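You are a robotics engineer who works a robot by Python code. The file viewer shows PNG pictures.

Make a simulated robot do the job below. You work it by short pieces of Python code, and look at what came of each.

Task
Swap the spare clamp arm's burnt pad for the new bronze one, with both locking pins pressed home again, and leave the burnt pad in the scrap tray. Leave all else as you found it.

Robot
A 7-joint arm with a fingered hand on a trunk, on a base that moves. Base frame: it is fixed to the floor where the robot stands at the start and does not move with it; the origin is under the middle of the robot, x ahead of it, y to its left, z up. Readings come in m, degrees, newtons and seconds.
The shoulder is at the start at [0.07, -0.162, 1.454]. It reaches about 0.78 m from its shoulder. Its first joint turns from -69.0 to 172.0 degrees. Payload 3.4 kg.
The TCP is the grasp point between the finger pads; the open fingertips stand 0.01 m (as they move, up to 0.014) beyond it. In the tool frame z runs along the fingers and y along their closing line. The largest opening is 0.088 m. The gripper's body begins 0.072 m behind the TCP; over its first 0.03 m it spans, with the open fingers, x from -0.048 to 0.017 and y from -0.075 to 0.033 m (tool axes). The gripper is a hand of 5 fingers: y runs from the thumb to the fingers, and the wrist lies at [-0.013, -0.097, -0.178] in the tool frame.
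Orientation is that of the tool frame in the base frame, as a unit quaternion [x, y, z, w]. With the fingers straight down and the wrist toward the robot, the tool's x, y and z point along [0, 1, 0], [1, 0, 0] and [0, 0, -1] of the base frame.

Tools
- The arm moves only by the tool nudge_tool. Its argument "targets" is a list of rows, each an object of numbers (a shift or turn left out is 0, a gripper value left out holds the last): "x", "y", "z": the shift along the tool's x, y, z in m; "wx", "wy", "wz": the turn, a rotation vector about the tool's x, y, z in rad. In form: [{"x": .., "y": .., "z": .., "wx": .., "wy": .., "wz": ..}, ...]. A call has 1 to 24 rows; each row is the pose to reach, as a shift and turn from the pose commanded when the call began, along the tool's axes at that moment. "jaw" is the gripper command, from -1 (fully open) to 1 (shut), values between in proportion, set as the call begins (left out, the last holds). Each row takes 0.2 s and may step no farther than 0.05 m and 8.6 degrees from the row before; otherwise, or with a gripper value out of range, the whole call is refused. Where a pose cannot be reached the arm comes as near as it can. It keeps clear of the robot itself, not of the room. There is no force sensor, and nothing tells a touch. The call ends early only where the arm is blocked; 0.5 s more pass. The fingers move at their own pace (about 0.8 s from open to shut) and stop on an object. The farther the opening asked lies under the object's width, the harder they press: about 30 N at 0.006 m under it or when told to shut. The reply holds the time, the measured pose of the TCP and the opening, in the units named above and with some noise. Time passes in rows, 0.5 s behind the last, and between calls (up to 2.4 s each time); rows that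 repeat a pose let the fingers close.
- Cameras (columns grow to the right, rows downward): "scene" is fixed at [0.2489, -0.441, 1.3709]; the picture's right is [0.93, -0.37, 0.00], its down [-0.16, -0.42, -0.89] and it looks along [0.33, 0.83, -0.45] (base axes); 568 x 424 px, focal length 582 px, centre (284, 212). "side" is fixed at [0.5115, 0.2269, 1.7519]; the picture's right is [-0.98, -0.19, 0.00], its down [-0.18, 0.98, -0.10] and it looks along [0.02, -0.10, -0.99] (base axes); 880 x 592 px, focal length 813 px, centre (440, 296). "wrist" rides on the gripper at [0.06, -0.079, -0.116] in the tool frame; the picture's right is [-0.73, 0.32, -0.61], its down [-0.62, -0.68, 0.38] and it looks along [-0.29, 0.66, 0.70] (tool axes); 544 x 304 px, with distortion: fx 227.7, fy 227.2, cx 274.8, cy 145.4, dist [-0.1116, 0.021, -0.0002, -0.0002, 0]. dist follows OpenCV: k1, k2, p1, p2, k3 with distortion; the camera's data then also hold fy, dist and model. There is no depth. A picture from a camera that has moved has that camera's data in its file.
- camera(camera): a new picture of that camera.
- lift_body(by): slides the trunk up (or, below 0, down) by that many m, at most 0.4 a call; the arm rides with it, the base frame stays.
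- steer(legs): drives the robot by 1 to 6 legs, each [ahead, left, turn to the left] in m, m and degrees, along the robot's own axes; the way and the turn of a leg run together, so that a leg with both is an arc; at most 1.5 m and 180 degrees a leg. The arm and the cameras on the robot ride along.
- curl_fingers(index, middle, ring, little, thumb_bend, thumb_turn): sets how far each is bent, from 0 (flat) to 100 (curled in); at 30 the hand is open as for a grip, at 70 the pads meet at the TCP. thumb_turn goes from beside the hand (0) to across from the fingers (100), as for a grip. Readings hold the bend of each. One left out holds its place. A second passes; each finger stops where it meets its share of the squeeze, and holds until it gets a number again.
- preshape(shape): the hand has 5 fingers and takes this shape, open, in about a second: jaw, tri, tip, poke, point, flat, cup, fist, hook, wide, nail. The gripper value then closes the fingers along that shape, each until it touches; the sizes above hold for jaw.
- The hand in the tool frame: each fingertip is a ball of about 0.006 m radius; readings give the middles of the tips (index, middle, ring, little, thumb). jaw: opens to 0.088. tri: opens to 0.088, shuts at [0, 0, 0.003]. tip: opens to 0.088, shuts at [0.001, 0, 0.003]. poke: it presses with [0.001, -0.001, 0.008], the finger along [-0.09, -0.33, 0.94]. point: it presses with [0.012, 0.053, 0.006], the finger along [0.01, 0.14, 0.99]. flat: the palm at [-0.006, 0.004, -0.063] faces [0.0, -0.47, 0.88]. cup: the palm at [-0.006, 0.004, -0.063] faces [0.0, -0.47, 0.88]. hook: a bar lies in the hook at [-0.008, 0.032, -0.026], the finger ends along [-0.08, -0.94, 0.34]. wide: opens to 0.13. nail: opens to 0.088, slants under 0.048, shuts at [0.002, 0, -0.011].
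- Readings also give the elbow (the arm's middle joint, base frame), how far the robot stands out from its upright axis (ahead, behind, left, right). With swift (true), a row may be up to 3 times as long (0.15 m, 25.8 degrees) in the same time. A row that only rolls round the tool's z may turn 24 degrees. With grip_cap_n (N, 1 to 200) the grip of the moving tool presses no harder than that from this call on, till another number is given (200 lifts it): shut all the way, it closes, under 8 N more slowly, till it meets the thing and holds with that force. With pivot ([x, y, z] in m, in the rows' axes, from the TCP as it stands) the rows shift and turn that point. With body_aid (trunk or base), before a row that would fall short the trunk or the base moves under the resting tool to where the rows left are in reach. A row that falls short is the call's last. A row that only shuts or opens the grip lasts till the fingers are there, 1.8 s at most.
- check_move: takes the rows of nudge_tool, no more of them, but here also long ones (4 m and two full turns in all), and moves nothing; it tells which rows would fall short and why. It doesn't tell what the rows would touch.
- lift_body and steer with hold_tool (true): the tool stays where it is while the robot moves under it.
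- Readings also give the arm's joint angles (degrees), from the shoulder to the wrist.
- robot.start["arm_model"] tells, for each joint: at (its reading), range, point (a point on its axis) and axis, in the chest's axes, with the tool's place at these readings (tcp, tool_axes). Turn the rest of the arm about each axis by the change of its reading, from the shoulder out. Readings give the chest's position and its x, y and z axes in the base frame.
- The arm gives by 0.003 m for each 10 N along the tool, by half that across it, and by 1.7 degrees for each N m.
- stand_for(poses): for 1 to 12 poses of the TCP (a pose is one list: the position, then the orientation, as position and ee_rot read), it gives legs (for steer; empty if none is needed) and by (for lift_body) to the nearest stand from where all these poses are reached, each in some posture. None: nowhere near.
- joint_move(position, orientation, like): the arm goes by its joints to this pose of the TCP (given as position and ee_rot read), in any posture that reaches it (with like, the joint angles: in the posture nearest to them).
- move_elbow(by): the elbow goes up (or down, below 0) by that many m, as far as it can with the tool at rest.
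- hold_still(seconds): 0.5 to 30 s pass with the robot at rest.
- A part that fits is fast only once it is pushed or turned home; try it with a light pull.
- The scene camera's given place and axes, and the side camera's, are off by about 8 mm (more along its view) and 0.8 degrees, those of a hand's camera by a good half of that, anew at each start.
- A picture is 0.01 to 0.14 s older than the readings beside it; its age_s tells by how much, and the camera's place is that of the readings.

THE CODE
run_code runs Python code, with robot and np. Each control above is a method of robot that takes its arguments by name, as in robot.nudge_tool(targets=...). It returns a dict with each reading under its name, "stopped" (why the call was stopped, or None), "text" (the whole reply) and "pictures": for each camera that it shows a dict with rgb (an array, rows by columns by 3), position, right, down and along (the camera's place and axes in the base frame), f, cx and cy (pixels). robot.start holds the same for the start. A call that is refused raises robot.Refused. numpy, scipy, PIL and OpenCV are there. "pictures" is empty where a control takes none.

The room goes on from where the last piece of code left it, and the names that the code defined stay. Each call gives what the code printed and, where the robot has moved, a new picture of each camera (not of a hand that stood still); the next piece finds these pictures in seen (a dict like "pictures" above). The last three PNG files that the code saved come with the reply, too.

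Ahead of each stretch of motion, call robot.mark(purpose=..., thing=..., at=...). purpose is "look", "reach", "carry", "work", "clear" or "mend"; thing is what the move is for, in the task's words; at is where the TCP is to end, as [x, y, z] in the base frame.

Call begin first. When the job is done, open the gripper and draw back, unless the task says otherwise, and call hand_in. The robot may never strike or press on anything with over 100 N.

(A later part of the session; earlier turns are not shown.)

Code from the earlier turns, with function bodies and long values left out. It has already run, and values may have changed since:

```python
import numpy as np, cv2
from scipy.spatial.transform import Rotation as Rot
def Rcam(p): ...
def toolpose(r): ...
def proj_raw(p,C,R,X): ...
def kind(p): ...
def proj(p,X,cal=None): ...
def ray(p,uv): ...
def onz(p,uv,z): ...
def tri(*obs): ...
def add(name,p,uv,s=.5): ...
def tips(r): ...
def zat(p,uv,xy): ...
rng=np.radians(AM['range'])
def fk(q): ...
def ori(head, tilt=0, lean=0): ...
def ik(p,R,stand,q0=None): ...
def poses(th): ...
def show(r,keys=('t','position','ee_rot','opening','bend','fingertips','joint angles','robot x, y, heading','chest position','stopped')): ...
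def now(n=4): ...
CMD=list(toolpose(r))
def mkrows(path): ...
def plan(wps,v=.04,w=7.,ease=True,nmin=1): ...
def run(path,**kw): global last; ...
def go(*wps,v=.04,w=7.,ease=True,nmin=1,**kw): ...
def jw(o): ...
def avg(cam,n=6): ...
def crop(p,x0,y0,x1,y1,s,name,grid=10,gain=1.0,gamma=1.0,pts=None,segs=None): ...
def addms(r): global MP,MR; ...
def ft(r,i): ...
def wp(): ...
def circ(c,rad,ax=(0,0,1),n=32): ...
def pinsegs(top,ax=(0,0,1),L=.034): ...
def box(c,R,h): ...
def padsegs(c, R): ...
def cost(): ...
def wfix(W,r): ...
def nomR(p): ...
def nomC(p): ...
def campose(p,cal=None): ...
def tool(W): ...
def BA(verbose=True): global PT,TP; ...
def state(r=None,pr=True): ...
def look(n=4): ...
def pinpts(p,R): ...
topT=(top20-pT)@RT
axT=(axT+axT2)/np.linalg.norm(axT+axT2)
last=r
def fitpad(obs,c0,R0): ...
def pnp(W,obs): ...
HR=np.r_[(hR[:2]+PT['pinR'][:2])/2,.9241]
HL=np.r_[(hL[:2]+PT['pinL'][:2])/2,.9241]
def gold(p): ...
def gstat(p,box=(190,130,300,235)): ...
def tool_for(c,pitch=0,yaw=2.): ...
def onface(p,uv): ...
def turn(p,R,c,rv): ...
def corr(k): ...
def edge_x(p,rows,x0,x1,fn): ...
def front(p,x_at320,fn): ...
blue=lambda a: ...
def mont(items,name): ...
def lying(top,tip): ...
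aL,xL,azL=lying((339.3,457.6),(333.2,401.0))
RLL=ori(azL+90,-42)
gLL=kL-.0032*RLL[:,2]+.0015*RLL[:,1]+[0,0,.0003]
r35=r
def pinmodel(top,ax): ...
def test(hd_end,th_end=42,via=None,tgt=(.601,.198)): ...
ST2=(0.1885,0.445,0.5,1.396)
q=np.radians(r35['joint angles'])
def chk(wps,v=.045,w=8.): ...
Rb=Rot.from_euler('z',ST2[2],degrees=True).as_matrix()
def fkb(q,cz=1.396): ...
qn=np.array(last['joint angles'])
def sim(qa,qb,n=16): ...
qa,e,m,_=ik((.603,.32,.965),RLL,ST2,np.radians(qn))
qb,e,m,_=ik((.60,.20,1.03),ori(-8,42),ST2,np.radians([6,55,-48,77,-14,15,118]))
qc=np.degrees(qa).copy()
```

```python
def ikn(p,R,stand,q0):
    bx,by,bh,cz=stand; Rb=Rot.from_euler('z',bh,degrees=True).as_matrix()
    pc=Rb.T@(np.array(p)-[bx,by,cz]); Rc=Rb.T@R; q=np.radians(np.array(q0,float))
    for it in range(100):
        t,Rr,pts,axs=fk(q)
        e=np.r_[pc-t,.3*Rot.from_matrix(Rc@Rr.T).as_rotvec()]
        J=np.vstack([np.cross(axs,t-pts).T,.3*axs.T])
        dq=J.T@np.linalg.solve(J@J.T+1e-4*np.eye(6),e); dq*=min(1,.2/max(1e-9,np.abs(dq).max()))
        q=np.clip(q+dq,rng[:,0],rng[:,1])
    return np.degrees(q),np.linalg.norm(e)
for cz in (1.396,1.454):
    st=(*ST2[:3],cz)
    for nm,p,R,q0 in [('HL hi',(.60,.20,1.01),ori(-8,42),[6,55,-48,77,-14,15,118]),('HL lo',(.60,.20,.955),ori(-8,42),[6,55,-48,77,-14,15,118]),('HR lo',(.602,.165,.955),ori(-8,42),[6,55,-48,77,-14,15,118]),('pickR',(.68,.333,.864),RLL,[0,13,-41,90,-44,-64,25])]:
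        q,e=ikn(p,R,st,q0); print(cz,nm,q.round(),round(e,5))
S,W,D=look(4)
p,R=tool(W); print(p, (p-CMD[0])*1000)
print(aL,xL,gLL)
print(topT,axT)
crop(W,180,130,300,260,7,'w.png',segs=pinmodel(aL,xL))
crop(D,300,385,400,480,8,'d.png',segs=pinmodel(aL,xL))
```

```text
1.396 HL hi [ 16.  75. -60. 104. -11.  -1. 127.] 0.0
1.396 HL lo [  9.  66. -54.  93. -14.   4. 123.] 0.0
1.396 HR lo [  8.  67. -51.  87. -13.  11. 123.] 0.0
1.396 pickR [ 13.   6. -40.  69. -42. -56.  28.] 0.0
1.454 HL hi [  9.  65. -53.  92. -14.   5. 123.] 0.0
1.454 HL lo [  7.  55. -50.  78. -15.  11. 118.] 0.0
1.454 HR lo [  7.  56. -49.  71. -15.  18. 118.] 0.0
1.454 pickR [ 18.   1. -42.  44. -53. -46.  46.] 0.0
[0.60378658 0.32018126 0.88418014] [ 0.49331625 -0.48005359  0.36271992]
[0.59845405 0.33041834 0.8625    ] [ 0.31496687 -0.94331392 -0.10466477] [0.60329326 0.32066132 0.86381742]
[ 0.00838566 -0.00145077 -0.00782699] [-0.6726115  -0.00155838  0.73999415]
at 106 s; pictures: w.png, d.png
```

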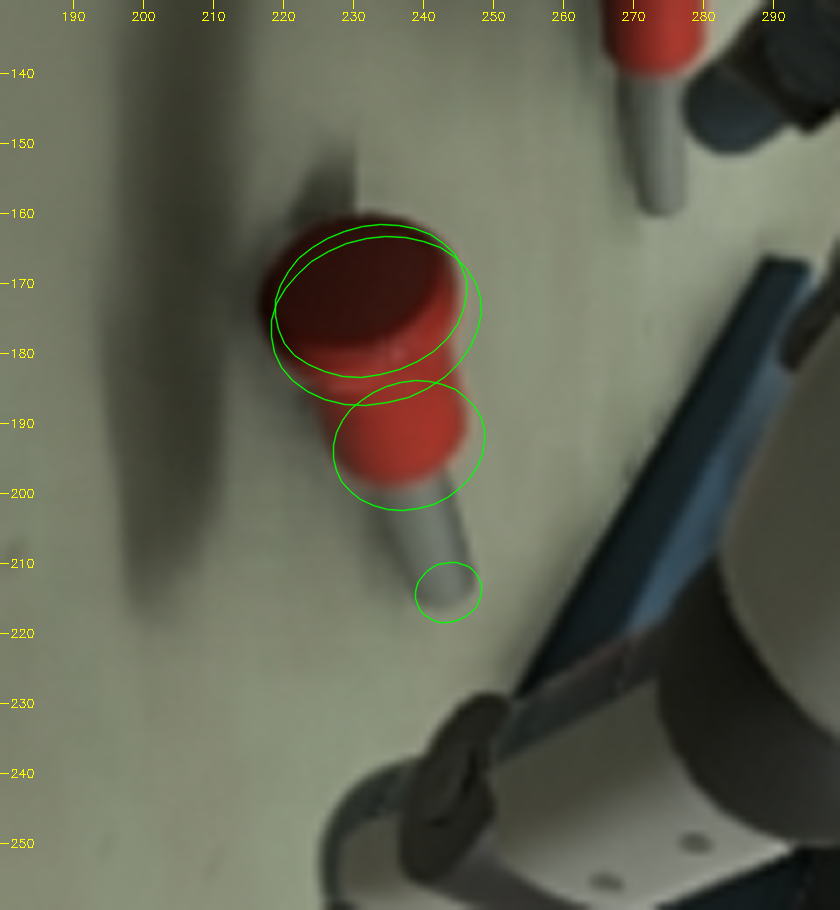

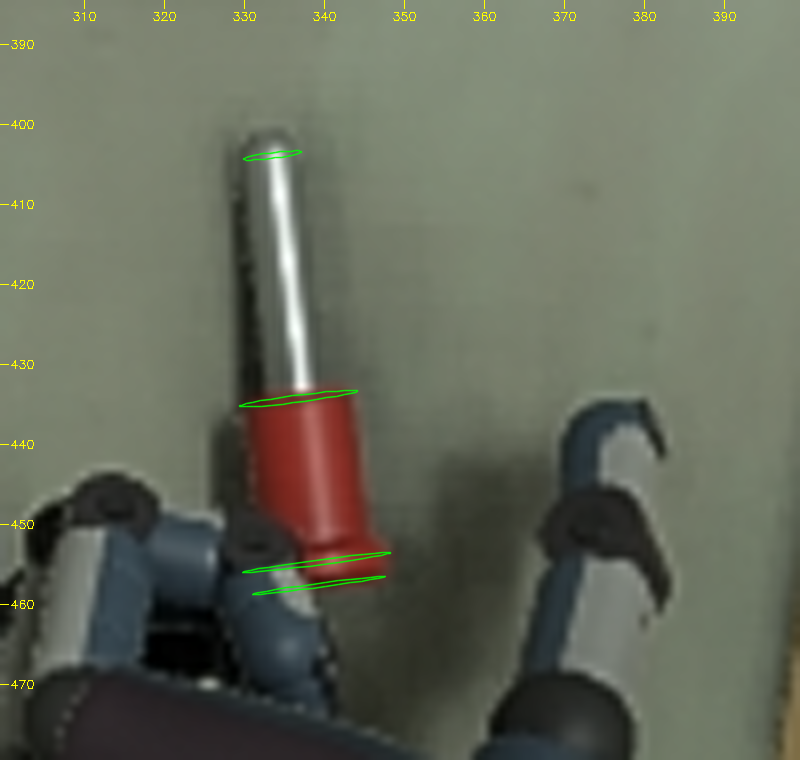

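```python
robot.mark(purpose='reach',thing='first locking pin',at=[float(x) for x in gLL])
g=gLL+np.array([-.0003,.0003,-.0008])
r=go((g,RLL),v=.007,jaw=jw(.036),grip_cap_n=9)
p,R=state(); print(tips(r)[[0,4]])
r=run([(g,RLL)],jaw=jw(.007),grip_cap_n=9)
p,R=state(); print(tips(r)[[0,4]]); show(r)
S,W,D=look(3)
crop(W,210,130,330,260,7,'w.png',segs=pinmodel(aL,xL))
crop(S,280,220,380,300,8,'s.png',segs=pinmodel(aL,xL))
```

```text
t 107.9 pos [0.6045 0.3205 0.862 ] err mm [ 1.5 -0.5 -1. ] rot err [-0.2 -0.   0. ] open 0.0356 stopped None q [0.5, 12.1, -41.1, 84.1, 134.0, 60.7, -151.2]
est [0.6049 0.3205 0.8627] off cmd mm [ 1.9 -0.5 -0.3] deg [-0.15 -0.06 -0.14]
[[0.62682482 0.325306   0.85979892]
 [0.58196317 0.31126428 0.86039284]]
t 109.0 pos [0.6043 0.3205 0.8622] err mm [ 1.3 -0.5 -0.8] rot err [-0.2 -0.   0. ] open 0.013 stopped None q [0.5, 12.1, -41.1, 84.2, 134.0, 60.8, -151.3]
est [0.6047 0.3205 0.8629] off cmd mm [ 1.7 -0.5 -0.2] deg [-0.18 -0.06 -0.13]
[[0.61507152 0.32327729 0.85924686]
 [0.59410887 0.31596929 0.86088715]]
t : 109.0
position : [0.6043, 0.3205, 0.8622]
ee_rot : [0.545, 0.757, -0.211, 0.292]
opening : 0.013
bend : [66.0, 96.0, 98.0, 99.0, 65.0, 100.0]
fingertips : [[0.0014, 0.0111, 0.0027], [-0.0072, -0.0026, -0.0438], [-0.0203, -0.005, -0.0493], [-0.0299, -0.0065, -0.0552], [0.0001, -0.0111, 0.0017]]
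joint angles : [0.5, 12.1, -41.1, 84.2, 134.0, 60.8, -151.3]
robot x, y, heading : [0.1867, 0.4483, 0.4]
chest position : [0.1881, 0.4452, 1.395]
stopped : None
at 109 s; pictures: scene, wrist, side, w.png, s.png
```

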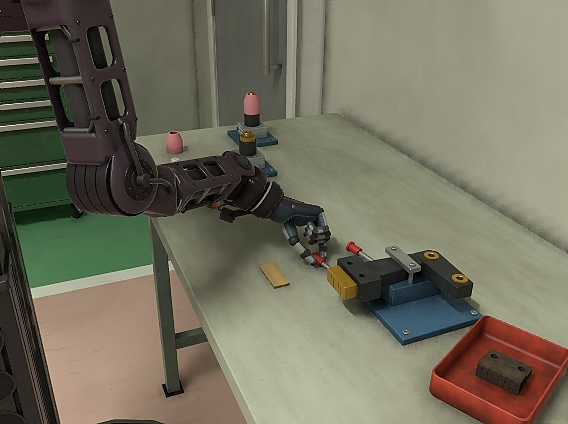

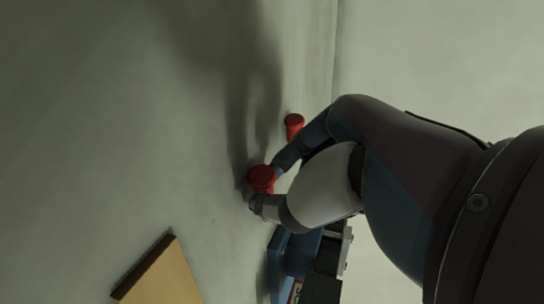

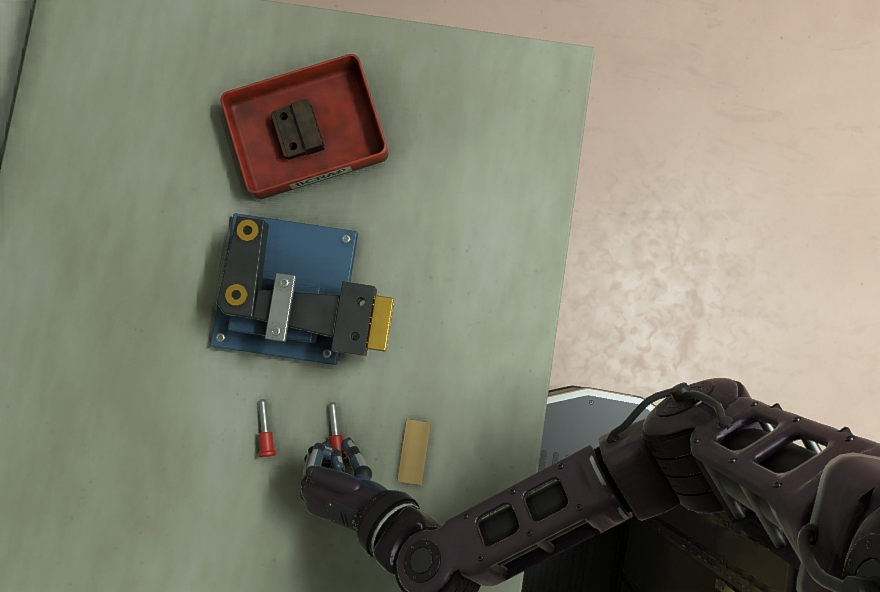

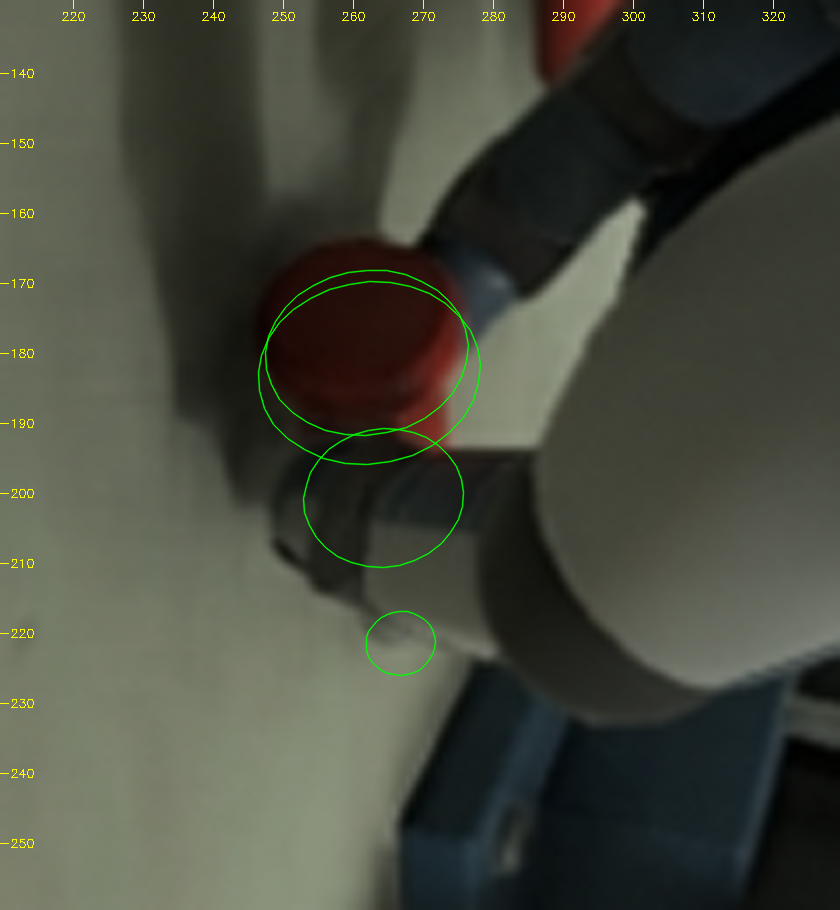

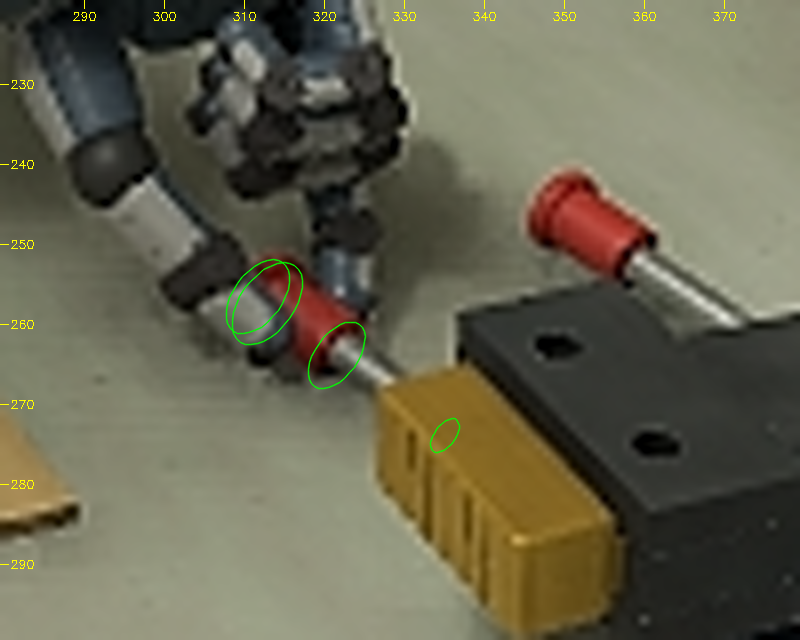

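```python
robot.mark(purpose='carry',thing='first locking pin',at=[0.600,0.200,1.0])
r=go((g+[0,0,.008],RLL),(g+[0,0,.045],RLL),v=.012)
r=robot.lift_body(by=.058); last=r; show(r)
p,R=state(pr=False); CMD[0]=p; print(p)
S,W,D=look(3)
t,tp=pinpts(p,R)
crop(W,210,130,330,260,7,'w.png',segs=pinmodel(t,R@axT))
u=proj(S,t); u=np.array(u).ravel()
crop(S,int(u[0])-40,int(u[1])-35,int(u[0])+60,int(u[1])+45,8,'s.png',segs=pinmodel(t,R@axT))
```

```text
t 110.5 pos [0.6039 0.3194 0.9074] err mm [ 0.9 -1.6 -0.6] rot err [-0.2 -0.   0. ] open 0.0128 stopped None q [-0.5, 14.1, -40.2, 96.1, 138.5, 67.4, -159.3]
t : 111.8
position : [0.6047, 0.3204, 0.9653]
ee_rot : [0.545, 0.757, -0.211, 0.292]
opening : 0.0128
bend : [66.0, 100.0, 100.0, 100.0, 65.0, 100.0]
fingertips : [[0.0014, 0.0111, 0.0027], [-0.007, -0.0017, -0.0495], [-0.0207, -0.0039, -0.0549], [-0.031, -0.0047, -0.059], [0.0001, -0.0111, 0.0017]]
joint angles : [-0.5, 14.2, -40.3, 96.1, 138.4, 67.5, -159.3]
robot x, y, heading : [0.1867, 0.4483, 0.4]
chest position : [0.1873, 0.4463, 1.4537]
stopped : None
[0.60466654 0.32076189 0.96630812]
at 112 s; pictures: scene, wrist, side, w.png, s.png
```

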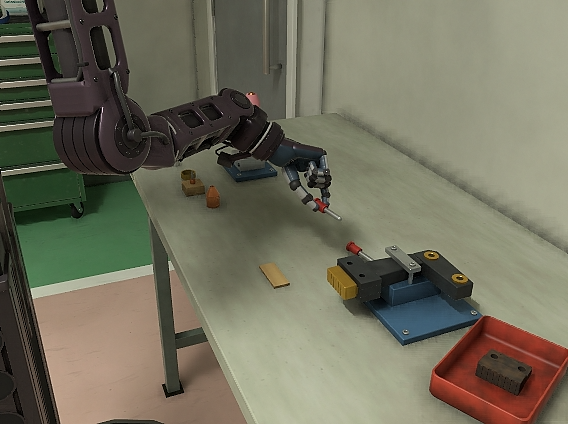

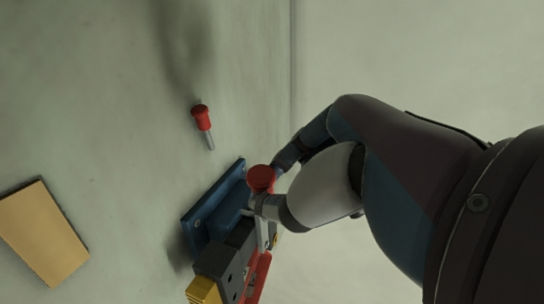

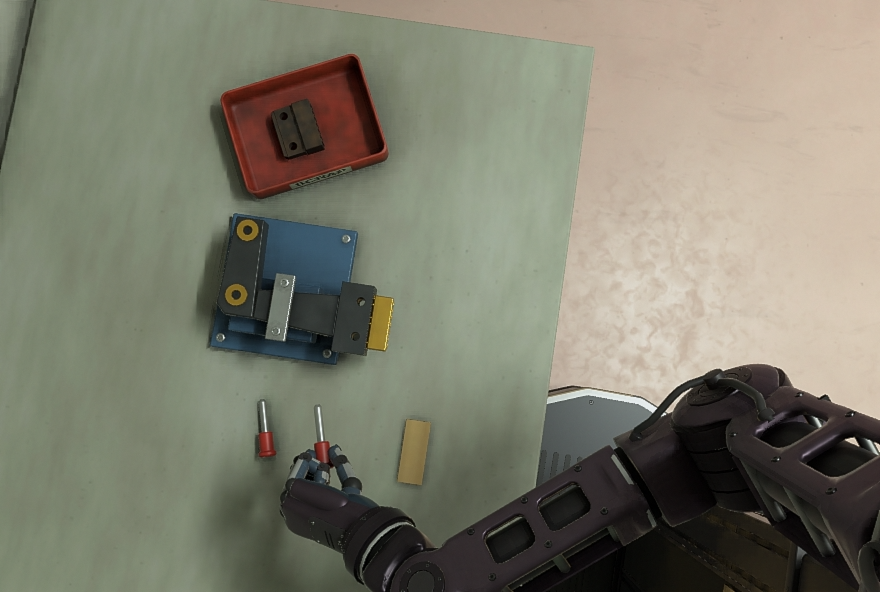

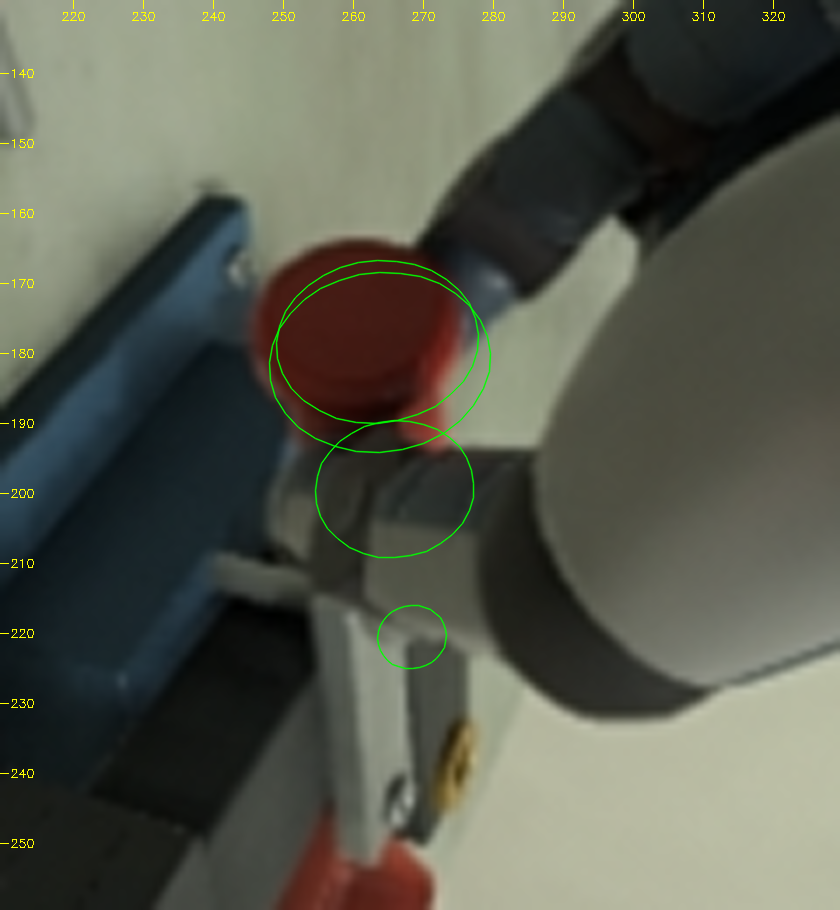

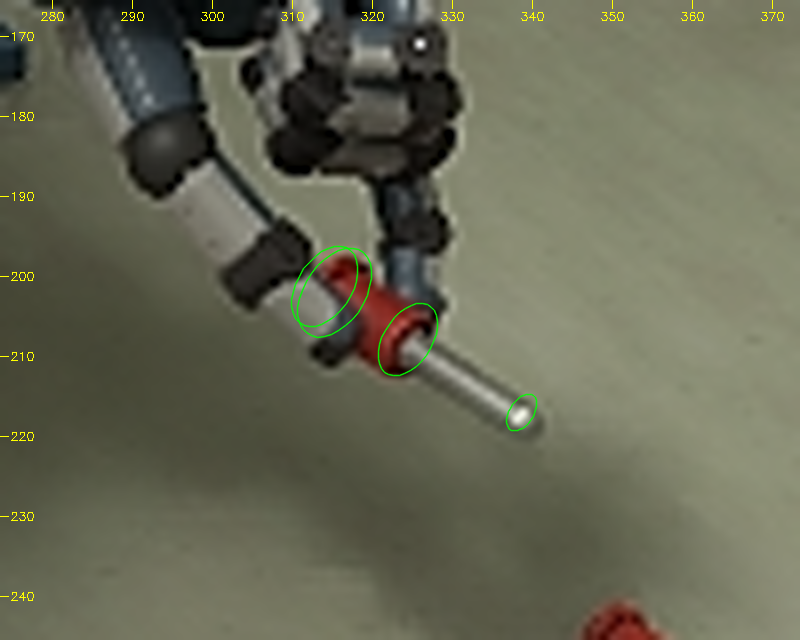

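```python
S,W,D=look(6); p,R=tool(W)
crop(D,285,395,355,475,11,'d.png',segs=pinmodel(t,R@axT))
crop(S,305,190,350,228,20,'s.png')
crop(W,235,150,295,230,11,'w.png')
```

```text
at 112 s; pictures: d.png, s.png, w.png
```

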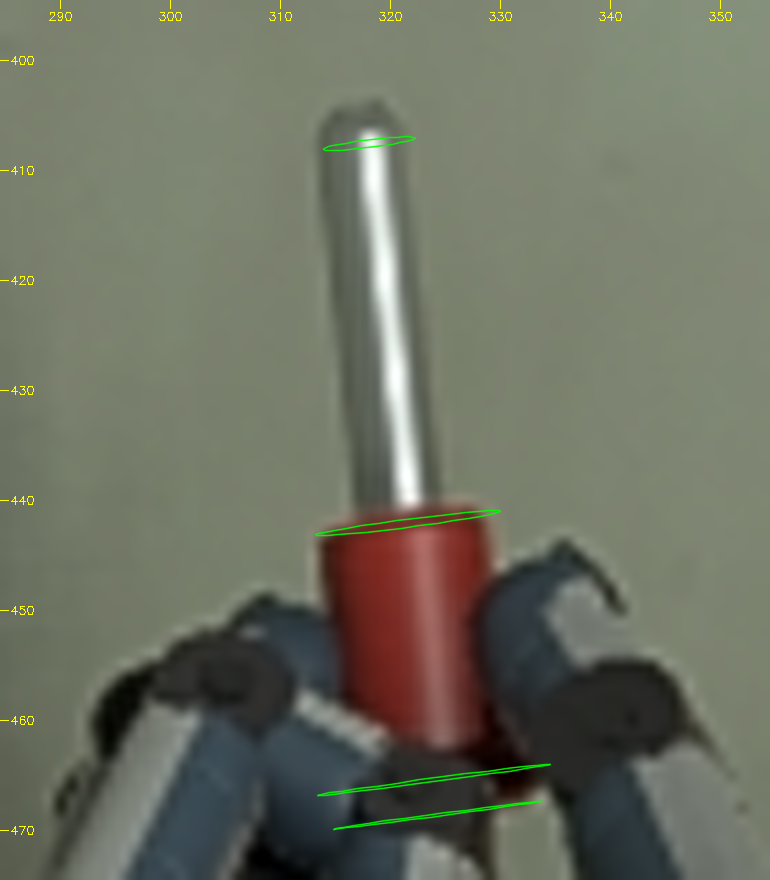

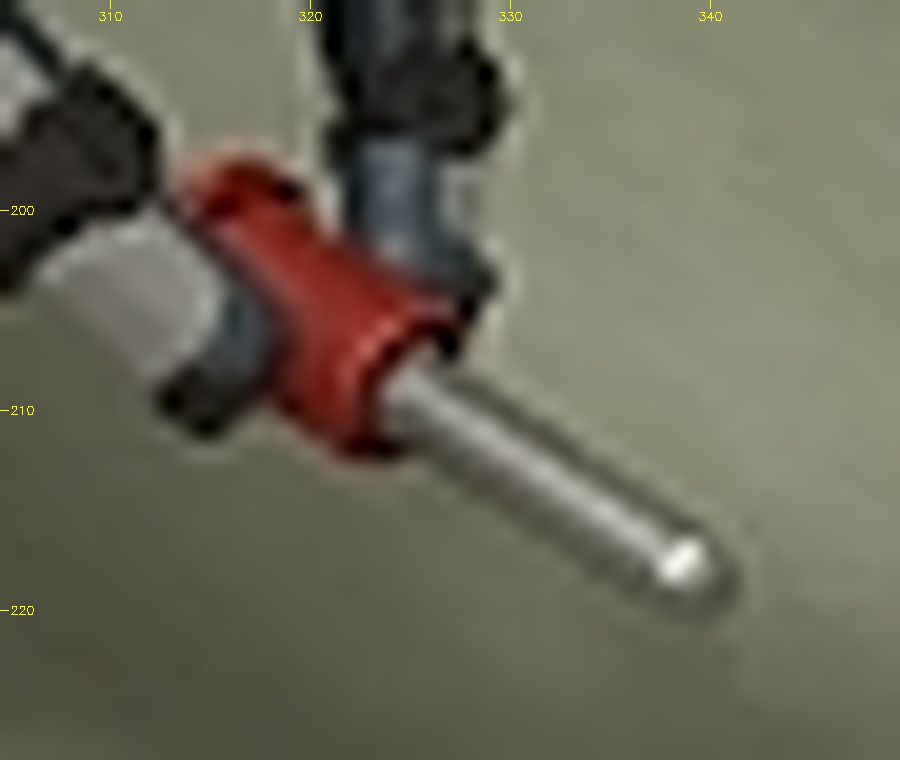

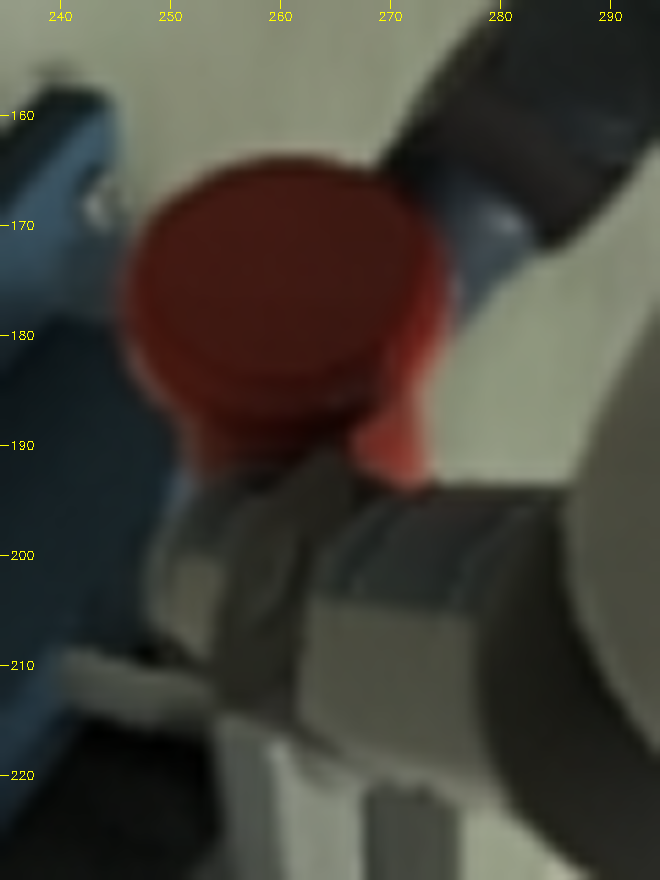

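```python
tp=tri((D,(317.2,403.9)),(S,(339.7,218.4))); kb=tri((D,(321.0,441.5)),(S,(324.4,208.7)))
print(tp,kb,np.linalg.norm(tp-kb)); print(proj(D,tp),proj(S,tp),proj(D,kb),proj(S,kb))
ax=(tp-kb)/np.linalg.norm(tp-kb); top=kb-.025*ax
print('ax',ax,'wrist proj',proj(W,top),proj(W,tp))
topT=R.T@(top-p); axT=R.T@ax; print(topT,axT, np.degrees(np.arctan2(-axT[0],axT[2])))
def upright(hd):
    R0=ori(hd,42); a=R0@axT; c=np.cross(a,[0,0,-1.]); 
    return Rot.from_rotvec(c/np.linalg.norm(c)*np.arcsin(np.linalg.norm(c))).as_matrix()@R0
RU=upright(-8); print(RU,RU@axT)
def over(H,ztip,R): return np.array([H[0],H[1],ztip])-R@(topT+.061*axT)
print(HL,HR,over(HL,.945,RU))
```

```text
[0.61889866 0.27345881 0.95964675] [0.60790924 0.30748865 0.96258572] 0.03588084086088607
[[317.70728601 404.25240276]] [[340.08233398 218.3764238 ]] [[321.35715856 441.74188665]] [[324.65804088 208.68852719]]
ax [ 0.30627542 -0.94841248 -0.0819093 ] wrist proj [[260.98012584 176.72910881]] [[267.55556609 221.72220101]]
[ 0.00950257 -0.00089671 -0.00633397] [-0.68433187 -0.00858472  0.72912015] 43.18506660231194
[[ 0.09572399  0.99021922  0.1015028 ]
 [ 0.72286016 -0.13925589  0.6768168 ]
 [ 0.68433187  0.00858472 -0.72912015]] [ 1.87880395e-17 -8.36816903e-17 -1.00000000e+00]
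[0.60041146 0.20094318 0.9241    ] [0.60189851 0.16503976 0.9241    ] [0.60103269 0.19823621 0.99488657]
at 112 s; pictures: none, as the robot has not moved
```

```python
ST3=(0.188,0.446,0.5,1.454)
pe=over(HL,.955,RU)
qe,e=ikn(pe,RU,ST3,[6,55,-48,77,-14,15,118]); qa=np.array(last['joint angles'])
zs=[]
for s in np.linspace(0,1,21):
    p_,R_,pts_=fkb(qa+(qe-qa)*s,1.454); zs.append((p_+R_@(topT+.061*axT))[2])
print(qe.round(),np.round(zs,3))
if min(zs)>.95:
    robot.mark(purpose='carry',thing='first locking pin',at=[float(x) for x in pe])
    try:
        r=robot.joint_move(position=[float(x) for x in pe],orientation=[float(x) for x in Rot.from_matrix(RU).as_quat()],like=[float(x) for x in qe]); last=r
        show(r); CMD[0]=pe.copy(); CMD[1]=RU.copy()
        S,W,D=look(6); p,R=state()
        t,tp=pinpts(p,R)
        crop(S,325,200,385,290,10,'s.png',segs=pinmodel(t,R@axT)+circ(HL,.0045))
        crop(W,225,140,315,260,8,'w.png',segs=pinmodel(t,R@axT)+circ(HL,.0045))
        crop(D,310,290,390,370,10,'d.png',segs=pinmodel(t,R@axT)+circ(HL,.0045))
    except robot.Refused as ex: print('refused',ex)
```

```text
[  7.  63. -50.  89. -13.   7. 122.] [0.959 0.974 0.99  1.007 1.024 1.04  1.054 1.065 1.071 1.073 1.07  1.062
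 1.05  1.036 1.02  1.004 0.989 0.976 0.966 0.959 0.955]
refused it found no way there; nothing moved
at 112 s; pictures: scene, wrist, side
```

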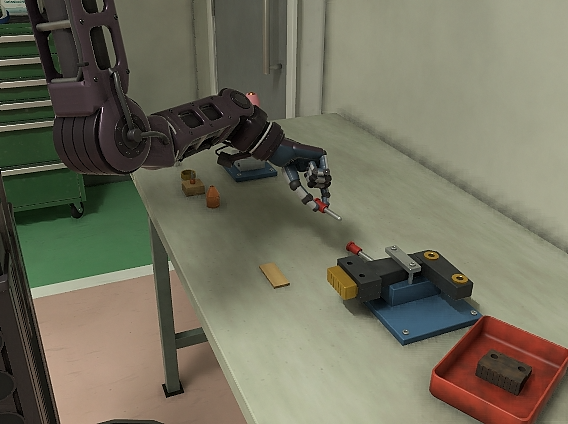

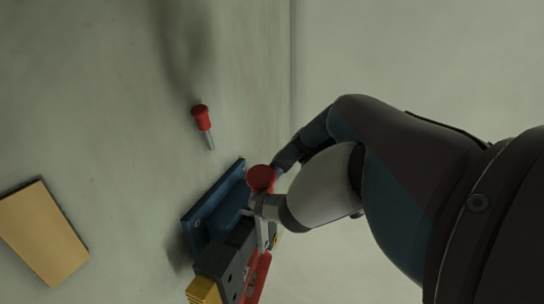

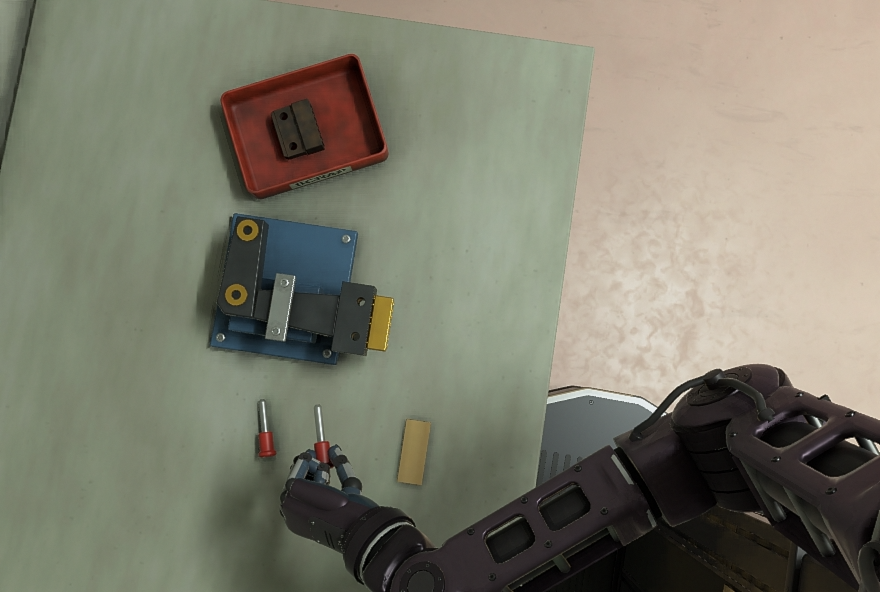

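```python
def ikfix(p,R,stand,q0,j,val):
    bx,by,bh,cz=stand; Rb=Rot.from_euler('z',bh,degrees=True).as_matrix()
    pc=Rb.T@(np.array(p)-[bx,by,cz]); Rc=Rb.T@R; q=np.radians(np.array(q0,float)); q[j]=np.radians(val)
    for it in range(200):
        t,Rr,pts,axs=fk(q)
        e=np.r_[pc-t,.3*Rot.from_matrix(Rc@Rr.T).as_rotvec()]
        J=np.vstack([np.cross(axs,t-pts).T,.3*axs.T]); J[:,j]=0
        dq=J.T@np.linalg.solve(J@J.T+1e-5*np.eye(6),e); dq*=min(1,.2/max(1e-9,np.abs(dq).max()))
        q=np.clip(q+dq,rng[:,0],rng[:,1])
    return np.degrees(q),np.linalg.norm(e)
sol={}
for j5 in (160,150,140,125,110,90,60,30,0):
    q,e=ikfix(pe,RU,ST3,[7,63,-50,89,j5,-5,109-j5],4,j5); sol[j5]=q; print(j5,q.round(),round(e,5))
for j5 in (150,140,125):
    qb=sol[j5]; path=[]
    for s in np.linspace(0,1,21)[1:]:
        p_,R_,_=fkb(qa+(qb-qa)*s,1.454); path.append((p_,R_))
    path+= [(over(HL,.93,RU),RU),(over(HL,.89,RU),RU)]
    r=robot.check_move(targets=mkrows(path)); print(j5,r['text'][:330])
    print(np.round([a[0] for a in path[1::3]],3))
```

```text
160 [  6.  63. -49.  89. 160.  -8. -53.] 0.0
150 [  4.  62. -46.  89. 150.  -8. -44.] 0.0
140 [  2.  61. -42.  89. 140.  -9. -35.] 0.0
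125 [ -2.  59. -36.  89. 125. -12. -23.] 0.0
110 [ -6.  55. -26.  89. 110. -17. -12.] 0.0
90 [-12.  42.  -6.  89.  90. -32.  -6.] 0.0
60 [ 29.  67. -83.  89.  60.  13.  58.] 0.0
30 [ 16.  66. -64.  89.  30.   8.  82.] 0.0
0 [  9.  64. -54.  89.   0.   7. 109.] 0.0
150 every row is in reach
fingertips at the last pose, as now bent (base frame): [[0.612, 0.199, 0.938], [0.593, 0.16, 0.97], [0.589, 0.146, 0.965], [0.586, 0.136, 0.961], [0.59, 0.201, 0.938]]
[[0.619 0.309 0.959]
 [0.633 0.294 0.954]
 [0.64  0.28  0.953]
 [0.639 0.264 0.957]
 [0.631 0.245 0.967]
 [0.618 0.223 0.983]
 [0.602 0.197 1.005]]
140 every row is in reach
fingertips at the last pose, as now bent (base frame): [[0.612, 0.199, 0.938], [0.593, 0.16, 0.97], [0.589, 0.146, 0.965], [0.586, 0.136, 0.961], [0.59, 0.201, 0.938]]
[[0.62  0.307 0.961]
 [0.636 0.291 0.958]
 [0.645 0.276 0.959]
 [0.644 0.261 0.964]
 [0.636 0.243 0.973]
 [0.621 0.222 0.987]
 [0.602 0.197 1.005]]
125 every row is in reach
fingertips at the last pose, as now bent (base frame): [[0.612, 0.199, 0.938], [0.593, 0.16, 0.97], [0.589, 0.146, 0.965], [0.586, 0.136, 0.961], [0.59, 0.201, 0.938]]
[[0.622 0.304 0.964]
 [0.641 0.286 0.965]
 [0.651 0.271 0.969]
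 [0.651 0.257 0.976]
 [0.642 0.242 0.984]
 [0.624 0.222 0.993]
 [0.602 0.197 1.005]]
at 112 s; pictures: scene, wrist, side
```

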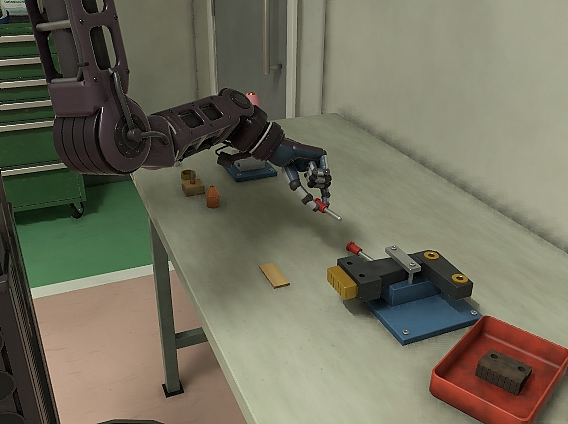

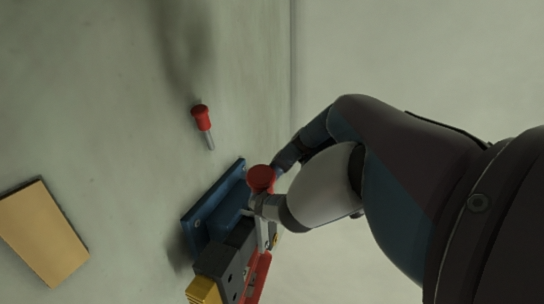

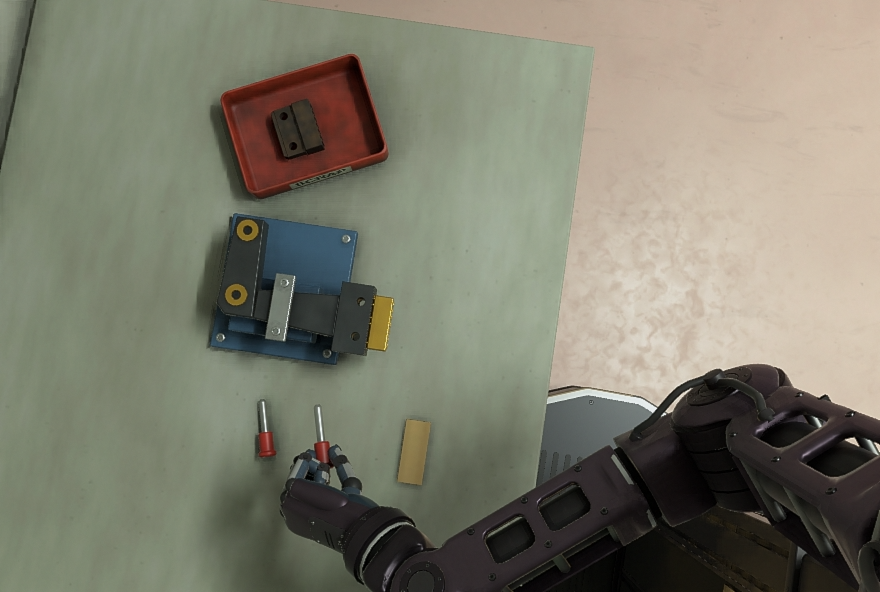

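```python
def jpath(qa,qb,n,bump=0,p_end=None,R_end=None,cz=1.454):
    wt=np.ones(n); wt[0]=.45; wt[1]=.85; wt[-1]=.35; wt[-2]=.75; ss=np.cumsum(wt)/wt.sum()
    p0,R0,_=fkb(qa,cz); p1,R1,_=fkb(qb,cz); out=[]
    d0=CMD[0]-p0; w0=Rot.from_matrix(CMD[1]@R0.T).as_rotvec()
    d1=(p_end-p1) if p_end is not None else 0*d0; w1=Rot.from_matrix(R_end@R1.T).as_rotvec() if R_end is not None else 0*w0
    for s in ss:
        p_,R_,_=fkb(qa+(qb-qa)*s,cz)
        out.append((p_+d0*(1-s)+d1*s+[0,0,bump*np.sin(np.pi*s)],Rot.from_rotvec(w0*(1-s)+w1*s).as_matrix()@R_))
    return out
pe=over(HL,.942,RU)
qb,e=ikfix(pe,RU,ST3,sol[125],4,130)
path=jpath(qa,qb,16,.028,pe,RU)
pp=[tuple(CMD)]+path
for a,b in zip(pp,pp[1:]):
    print(np.round(b[0],3),'tip',np.round(b[0]+b[1]@(topT+.061*axT),3),'y',np.round(b[1][:,1],2),round(np.degrees(Rot.from_matrix(a[1].T@b[1]).magnitude()),1))
r=robot.check_move(targets=mkrows(path+[(over(HL,.92,RU),RU),(over(HL,.888,RU),RU)])); print(r['text'][:300])
```

```text
[0.61  0.316 0.967] tip [0.624 0.269 0.959] y [0.95 0.31 0.05] 3.4
[0.619 0.309 0.97 ] tip [0.633 0.262 0.959] y [0.95 0.29 0.14] 6.2
[0.628 0.3   0.974] tip [0.643 0.255 0.959] y [0.94 0.26 0.23] 7.2
[0.636 0.293 0.977] tip [0.652 0.249 0.959] y [0.92 0.23 0.31] 7.0
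[0.642 0.286 0.981] tip [0.659 0.244 0.958] y [0.91 0.19 0.38] 6.9
[0.646 0.279 0.985] tip [0.664 0.241 0.958] y [0.89 0.15 0.42] 6.8
[0.648 0.272 0.988] tip [0.667 0.238 0.957] y [0.89 0.11 0.45] 6.7
[0.648 0.265 0.99 ] tip [0.667 0.235 0.955] y [0.89 0.07 0.46] 6.7
[0.646 0.258 0.991] tip [0.665 0.232 0.953] y [0.89 0.03 0.45] 6.7
[0.643 0.251 0.992] tip [0.66  0.229 0.95 ] y [ 0.91 -0.01  0.42] 6.8
[0.637 0.242 0.992] tip [0.653 0.226 0.948] y [ 0.93 -0.04  0.37] 6.9
[0.63  0.233 0.992] tip [0.643 0.222 0.945] y [ 0.95 -0.07  0.31] 7.1
[0.622 0.223 0.992] tip [0.631 0.216 0.943] y [ 0.97 -0.1   0.23] 7.2
[0.612 0.212 0.991] tip [0.617 0.21  0.942] y [ 0.98 -0.12  0.13] 7.4
[0.605 0.203 0.992] tip [0.606 0.204 0.942] y [ 0.99 -0.13  0.05] 5.7
[0.601 0.198 0.992] tip [0.6   0.201 0.942] y [ 0.99 -0.14  0.01] 2.7
every row is in reach
fingertips at the last pose, as now bent (base frame): [[0.612, 0.199, 0.936], [0.593, 0.16, 0.968], [0.589, 0.146, 0.963], [0.586, 0.136, 0.959], [0.59, 0.2, 0.936]]
at 112 s; pictures: scene, wrist, side
```

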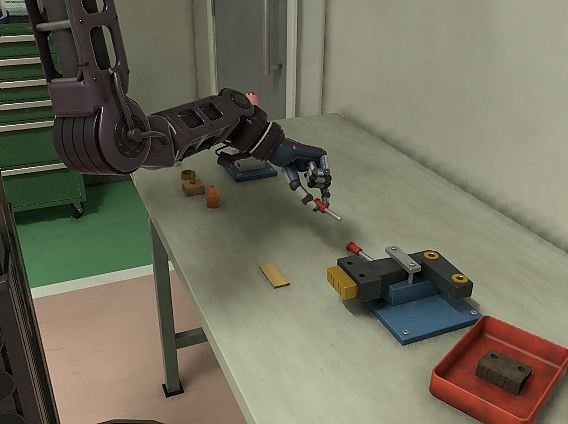

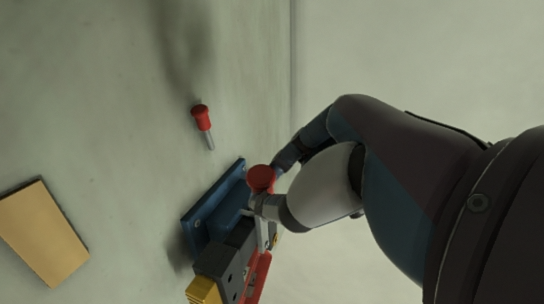

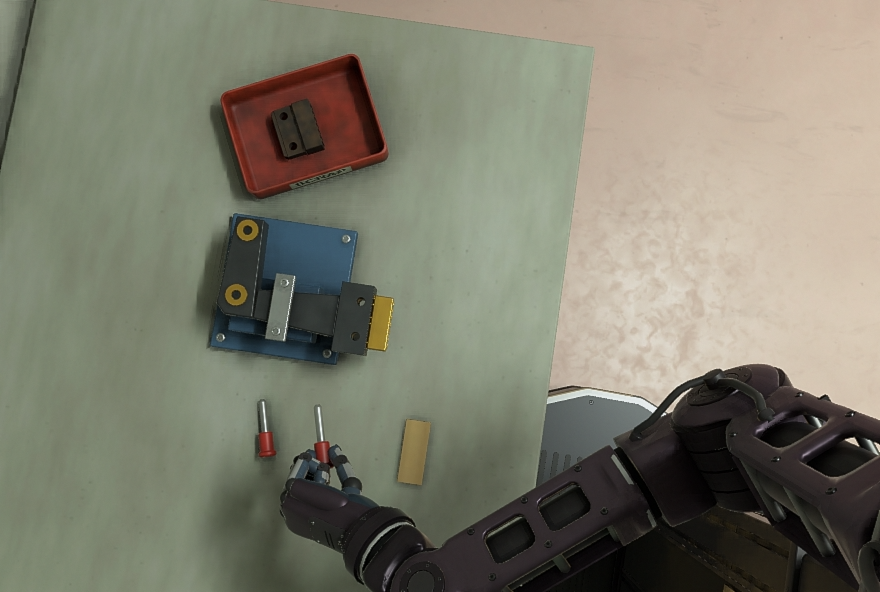

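```python
robot.mark(purpose='carry',thing='first locking pin',at=[float(x) for x in pe])
r=run(path)
S,W,D=look(6); p,R=state()
t,tp=pinpts(p,R); print(t,tp)
crop(S,325,210,385,290,11,'s.png',segs=pinmodel(t,R@axT)+circ(HL,.0045))
crop(W,225,150,315,260,8,'w.png',segs=pinmodel(t,R@axT)+circ(HL,.0045))
crop(D,310,290,390,370,10,'d.png',segs=pinmodel(t,R@axT)+circ(HL,.0045))
```

```text
t 116.1 pos [0.602  0.1994 0.9919] err mm [1.  1.2 0. ] rot err [ 0.1  0.2 -0.1] open 0.0132 stopped None q [6.3, 61.1, -50.0, 86.7, 164.9, -8.0, -58.4]
est [0.6018 0.1996 0.9916] off cmd mm [ 0.7  1.4 -0.3] deg [-0.04 -0.02 -0.06]
[0.60115388 0.20236249 1.00271439] [0.60117563 0.20232219 0.9407144 ]
at 116 s; pictures: scene, wrist, side, s.png, w.png, d.png
```

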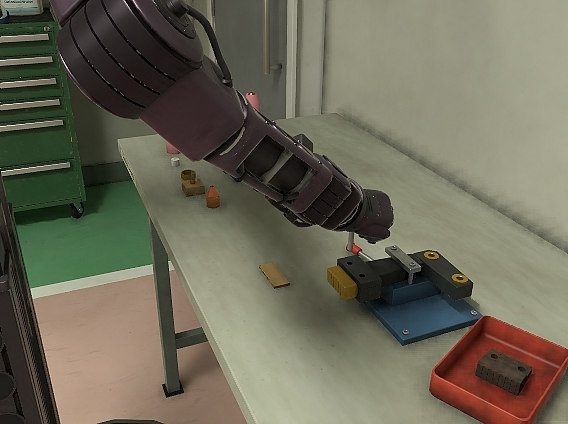

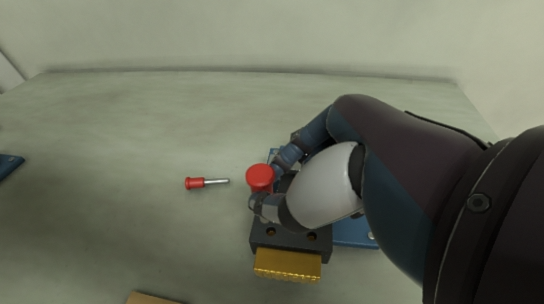

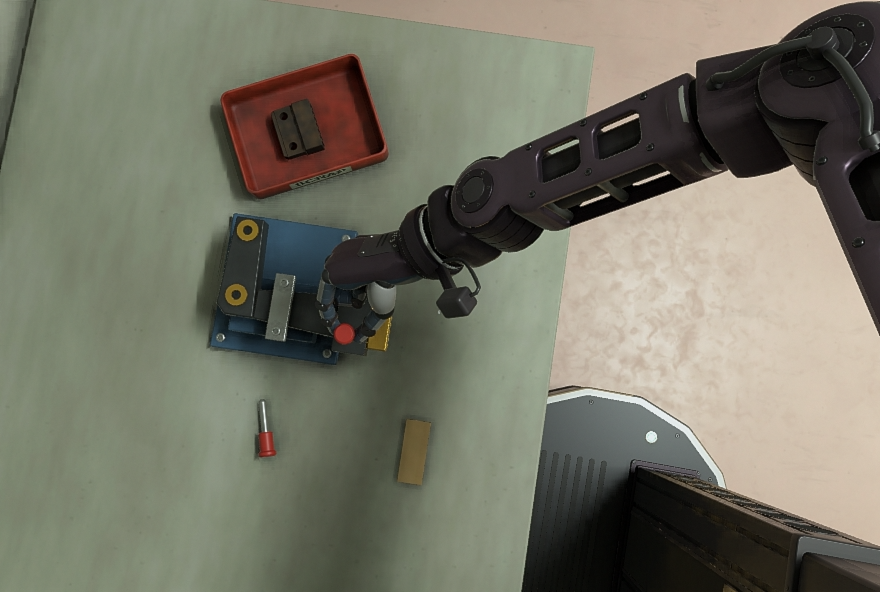

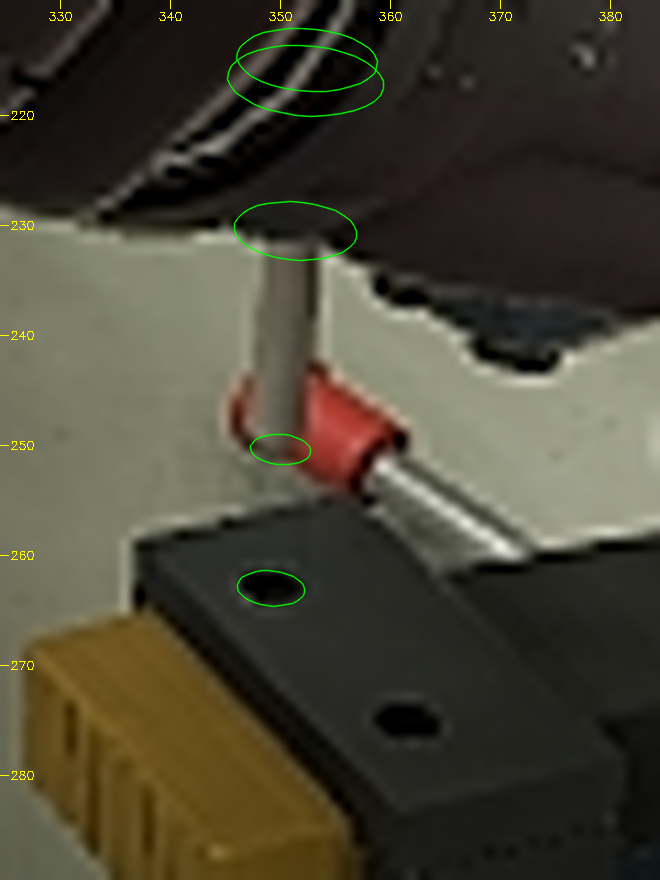

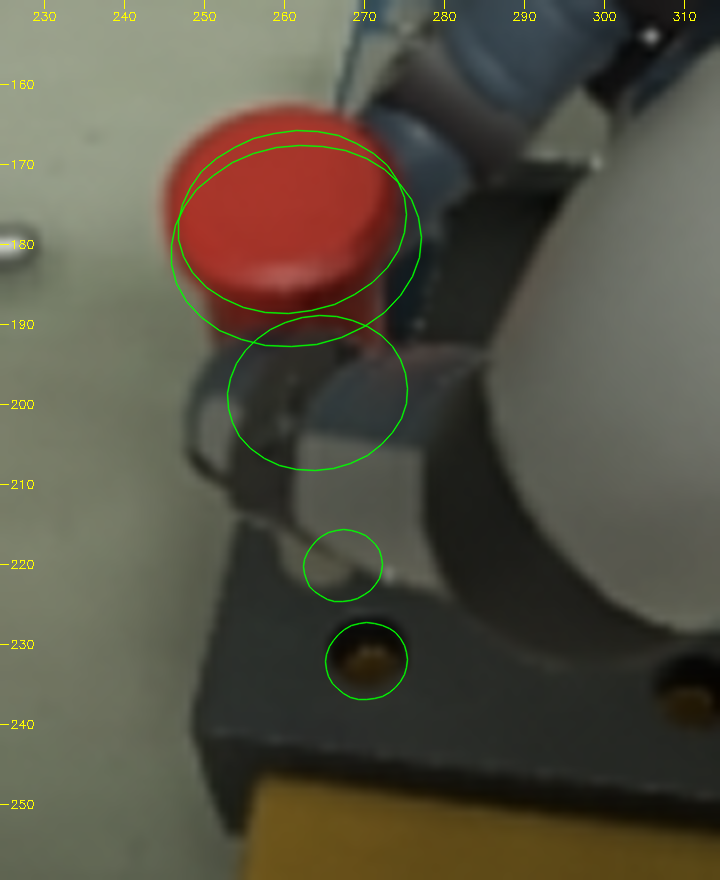

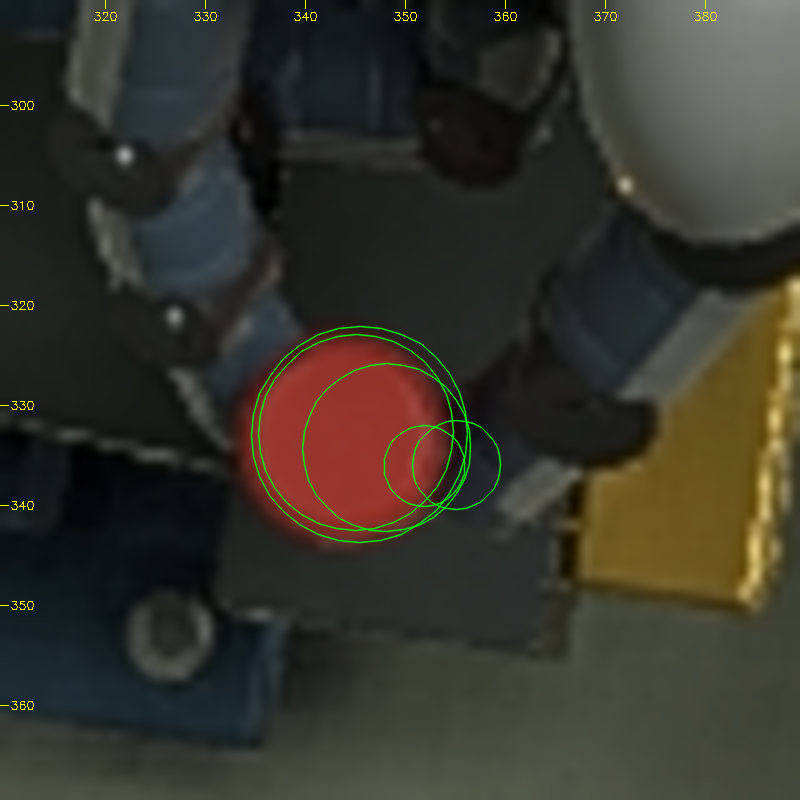

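```python
S,W,D=look(10); p,R=state()
print({k:np.round(v,4) for k,v in PT.items()})
crop(S,335,225,370,282,15,'s.png',grid=5,gamma=.8)
crop(W,245,205,325,255,13,'w.png',grid=5,gamma=.6)
crop(W,235,155,285,200,16,'w2.png',grid=5,gamma=.8)
```

```text
est [0.6018 0.1996 0.9916] off cmd mm [ 0.7  1.4 -0.3] deg [-0.04 -0.02 -0.06]
{'pinL': array([0.6005, 0.2006, 0.9496]), 'pinR': array([0.6021, 0.1647, 0.9497]), 'hFR': array([0.5916, 0.1467, 0.9242]), 'hFL': array([0.5891, 0.2181, 0.9242]), 'hBR': array([0.6246, 0.1484, 0.9243]), 'bFR': array([0.5708, 0.1539, 0.9161]), 'bFL': array([0.568 , 0.2095, 0.9168]), 'bushL': array([0.7293, 0.1817, 0.9222]), 'bushR': array([0.7318, 0.1139, 0.9221]), 'ssL': array([0.6799, 0.2108, 0.93  ]), 'ssR': array([0.6817, 0.1608, 0.93  ]), 'psR': array([0.6382, 0.0955, 0.867 ]), 'pcR': array([0.6283, 0.0848, 0.8626]), 'nh1': array([0.442 , 0.1159, 0.869 ]), 'nh2': array([0.4752, 0.1299, 0.8692]), 'nc1': array([0.4457, 0.0836, 0.8736]), 'nc2': array([0.4956, 0.1048, 0.8732]), 'ns1': array([0.4387, 0.1008, 0.8731]), 'ns2': array([0.4887, 0.122 , 0.8733]), 'psL': array([0.6338, 0.223 , 0.867 ]), 'psBL': array([0.7512, 0.2272, 0.867 ])}
at 116 s; pictures: s.png, w.png, w2.png
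```

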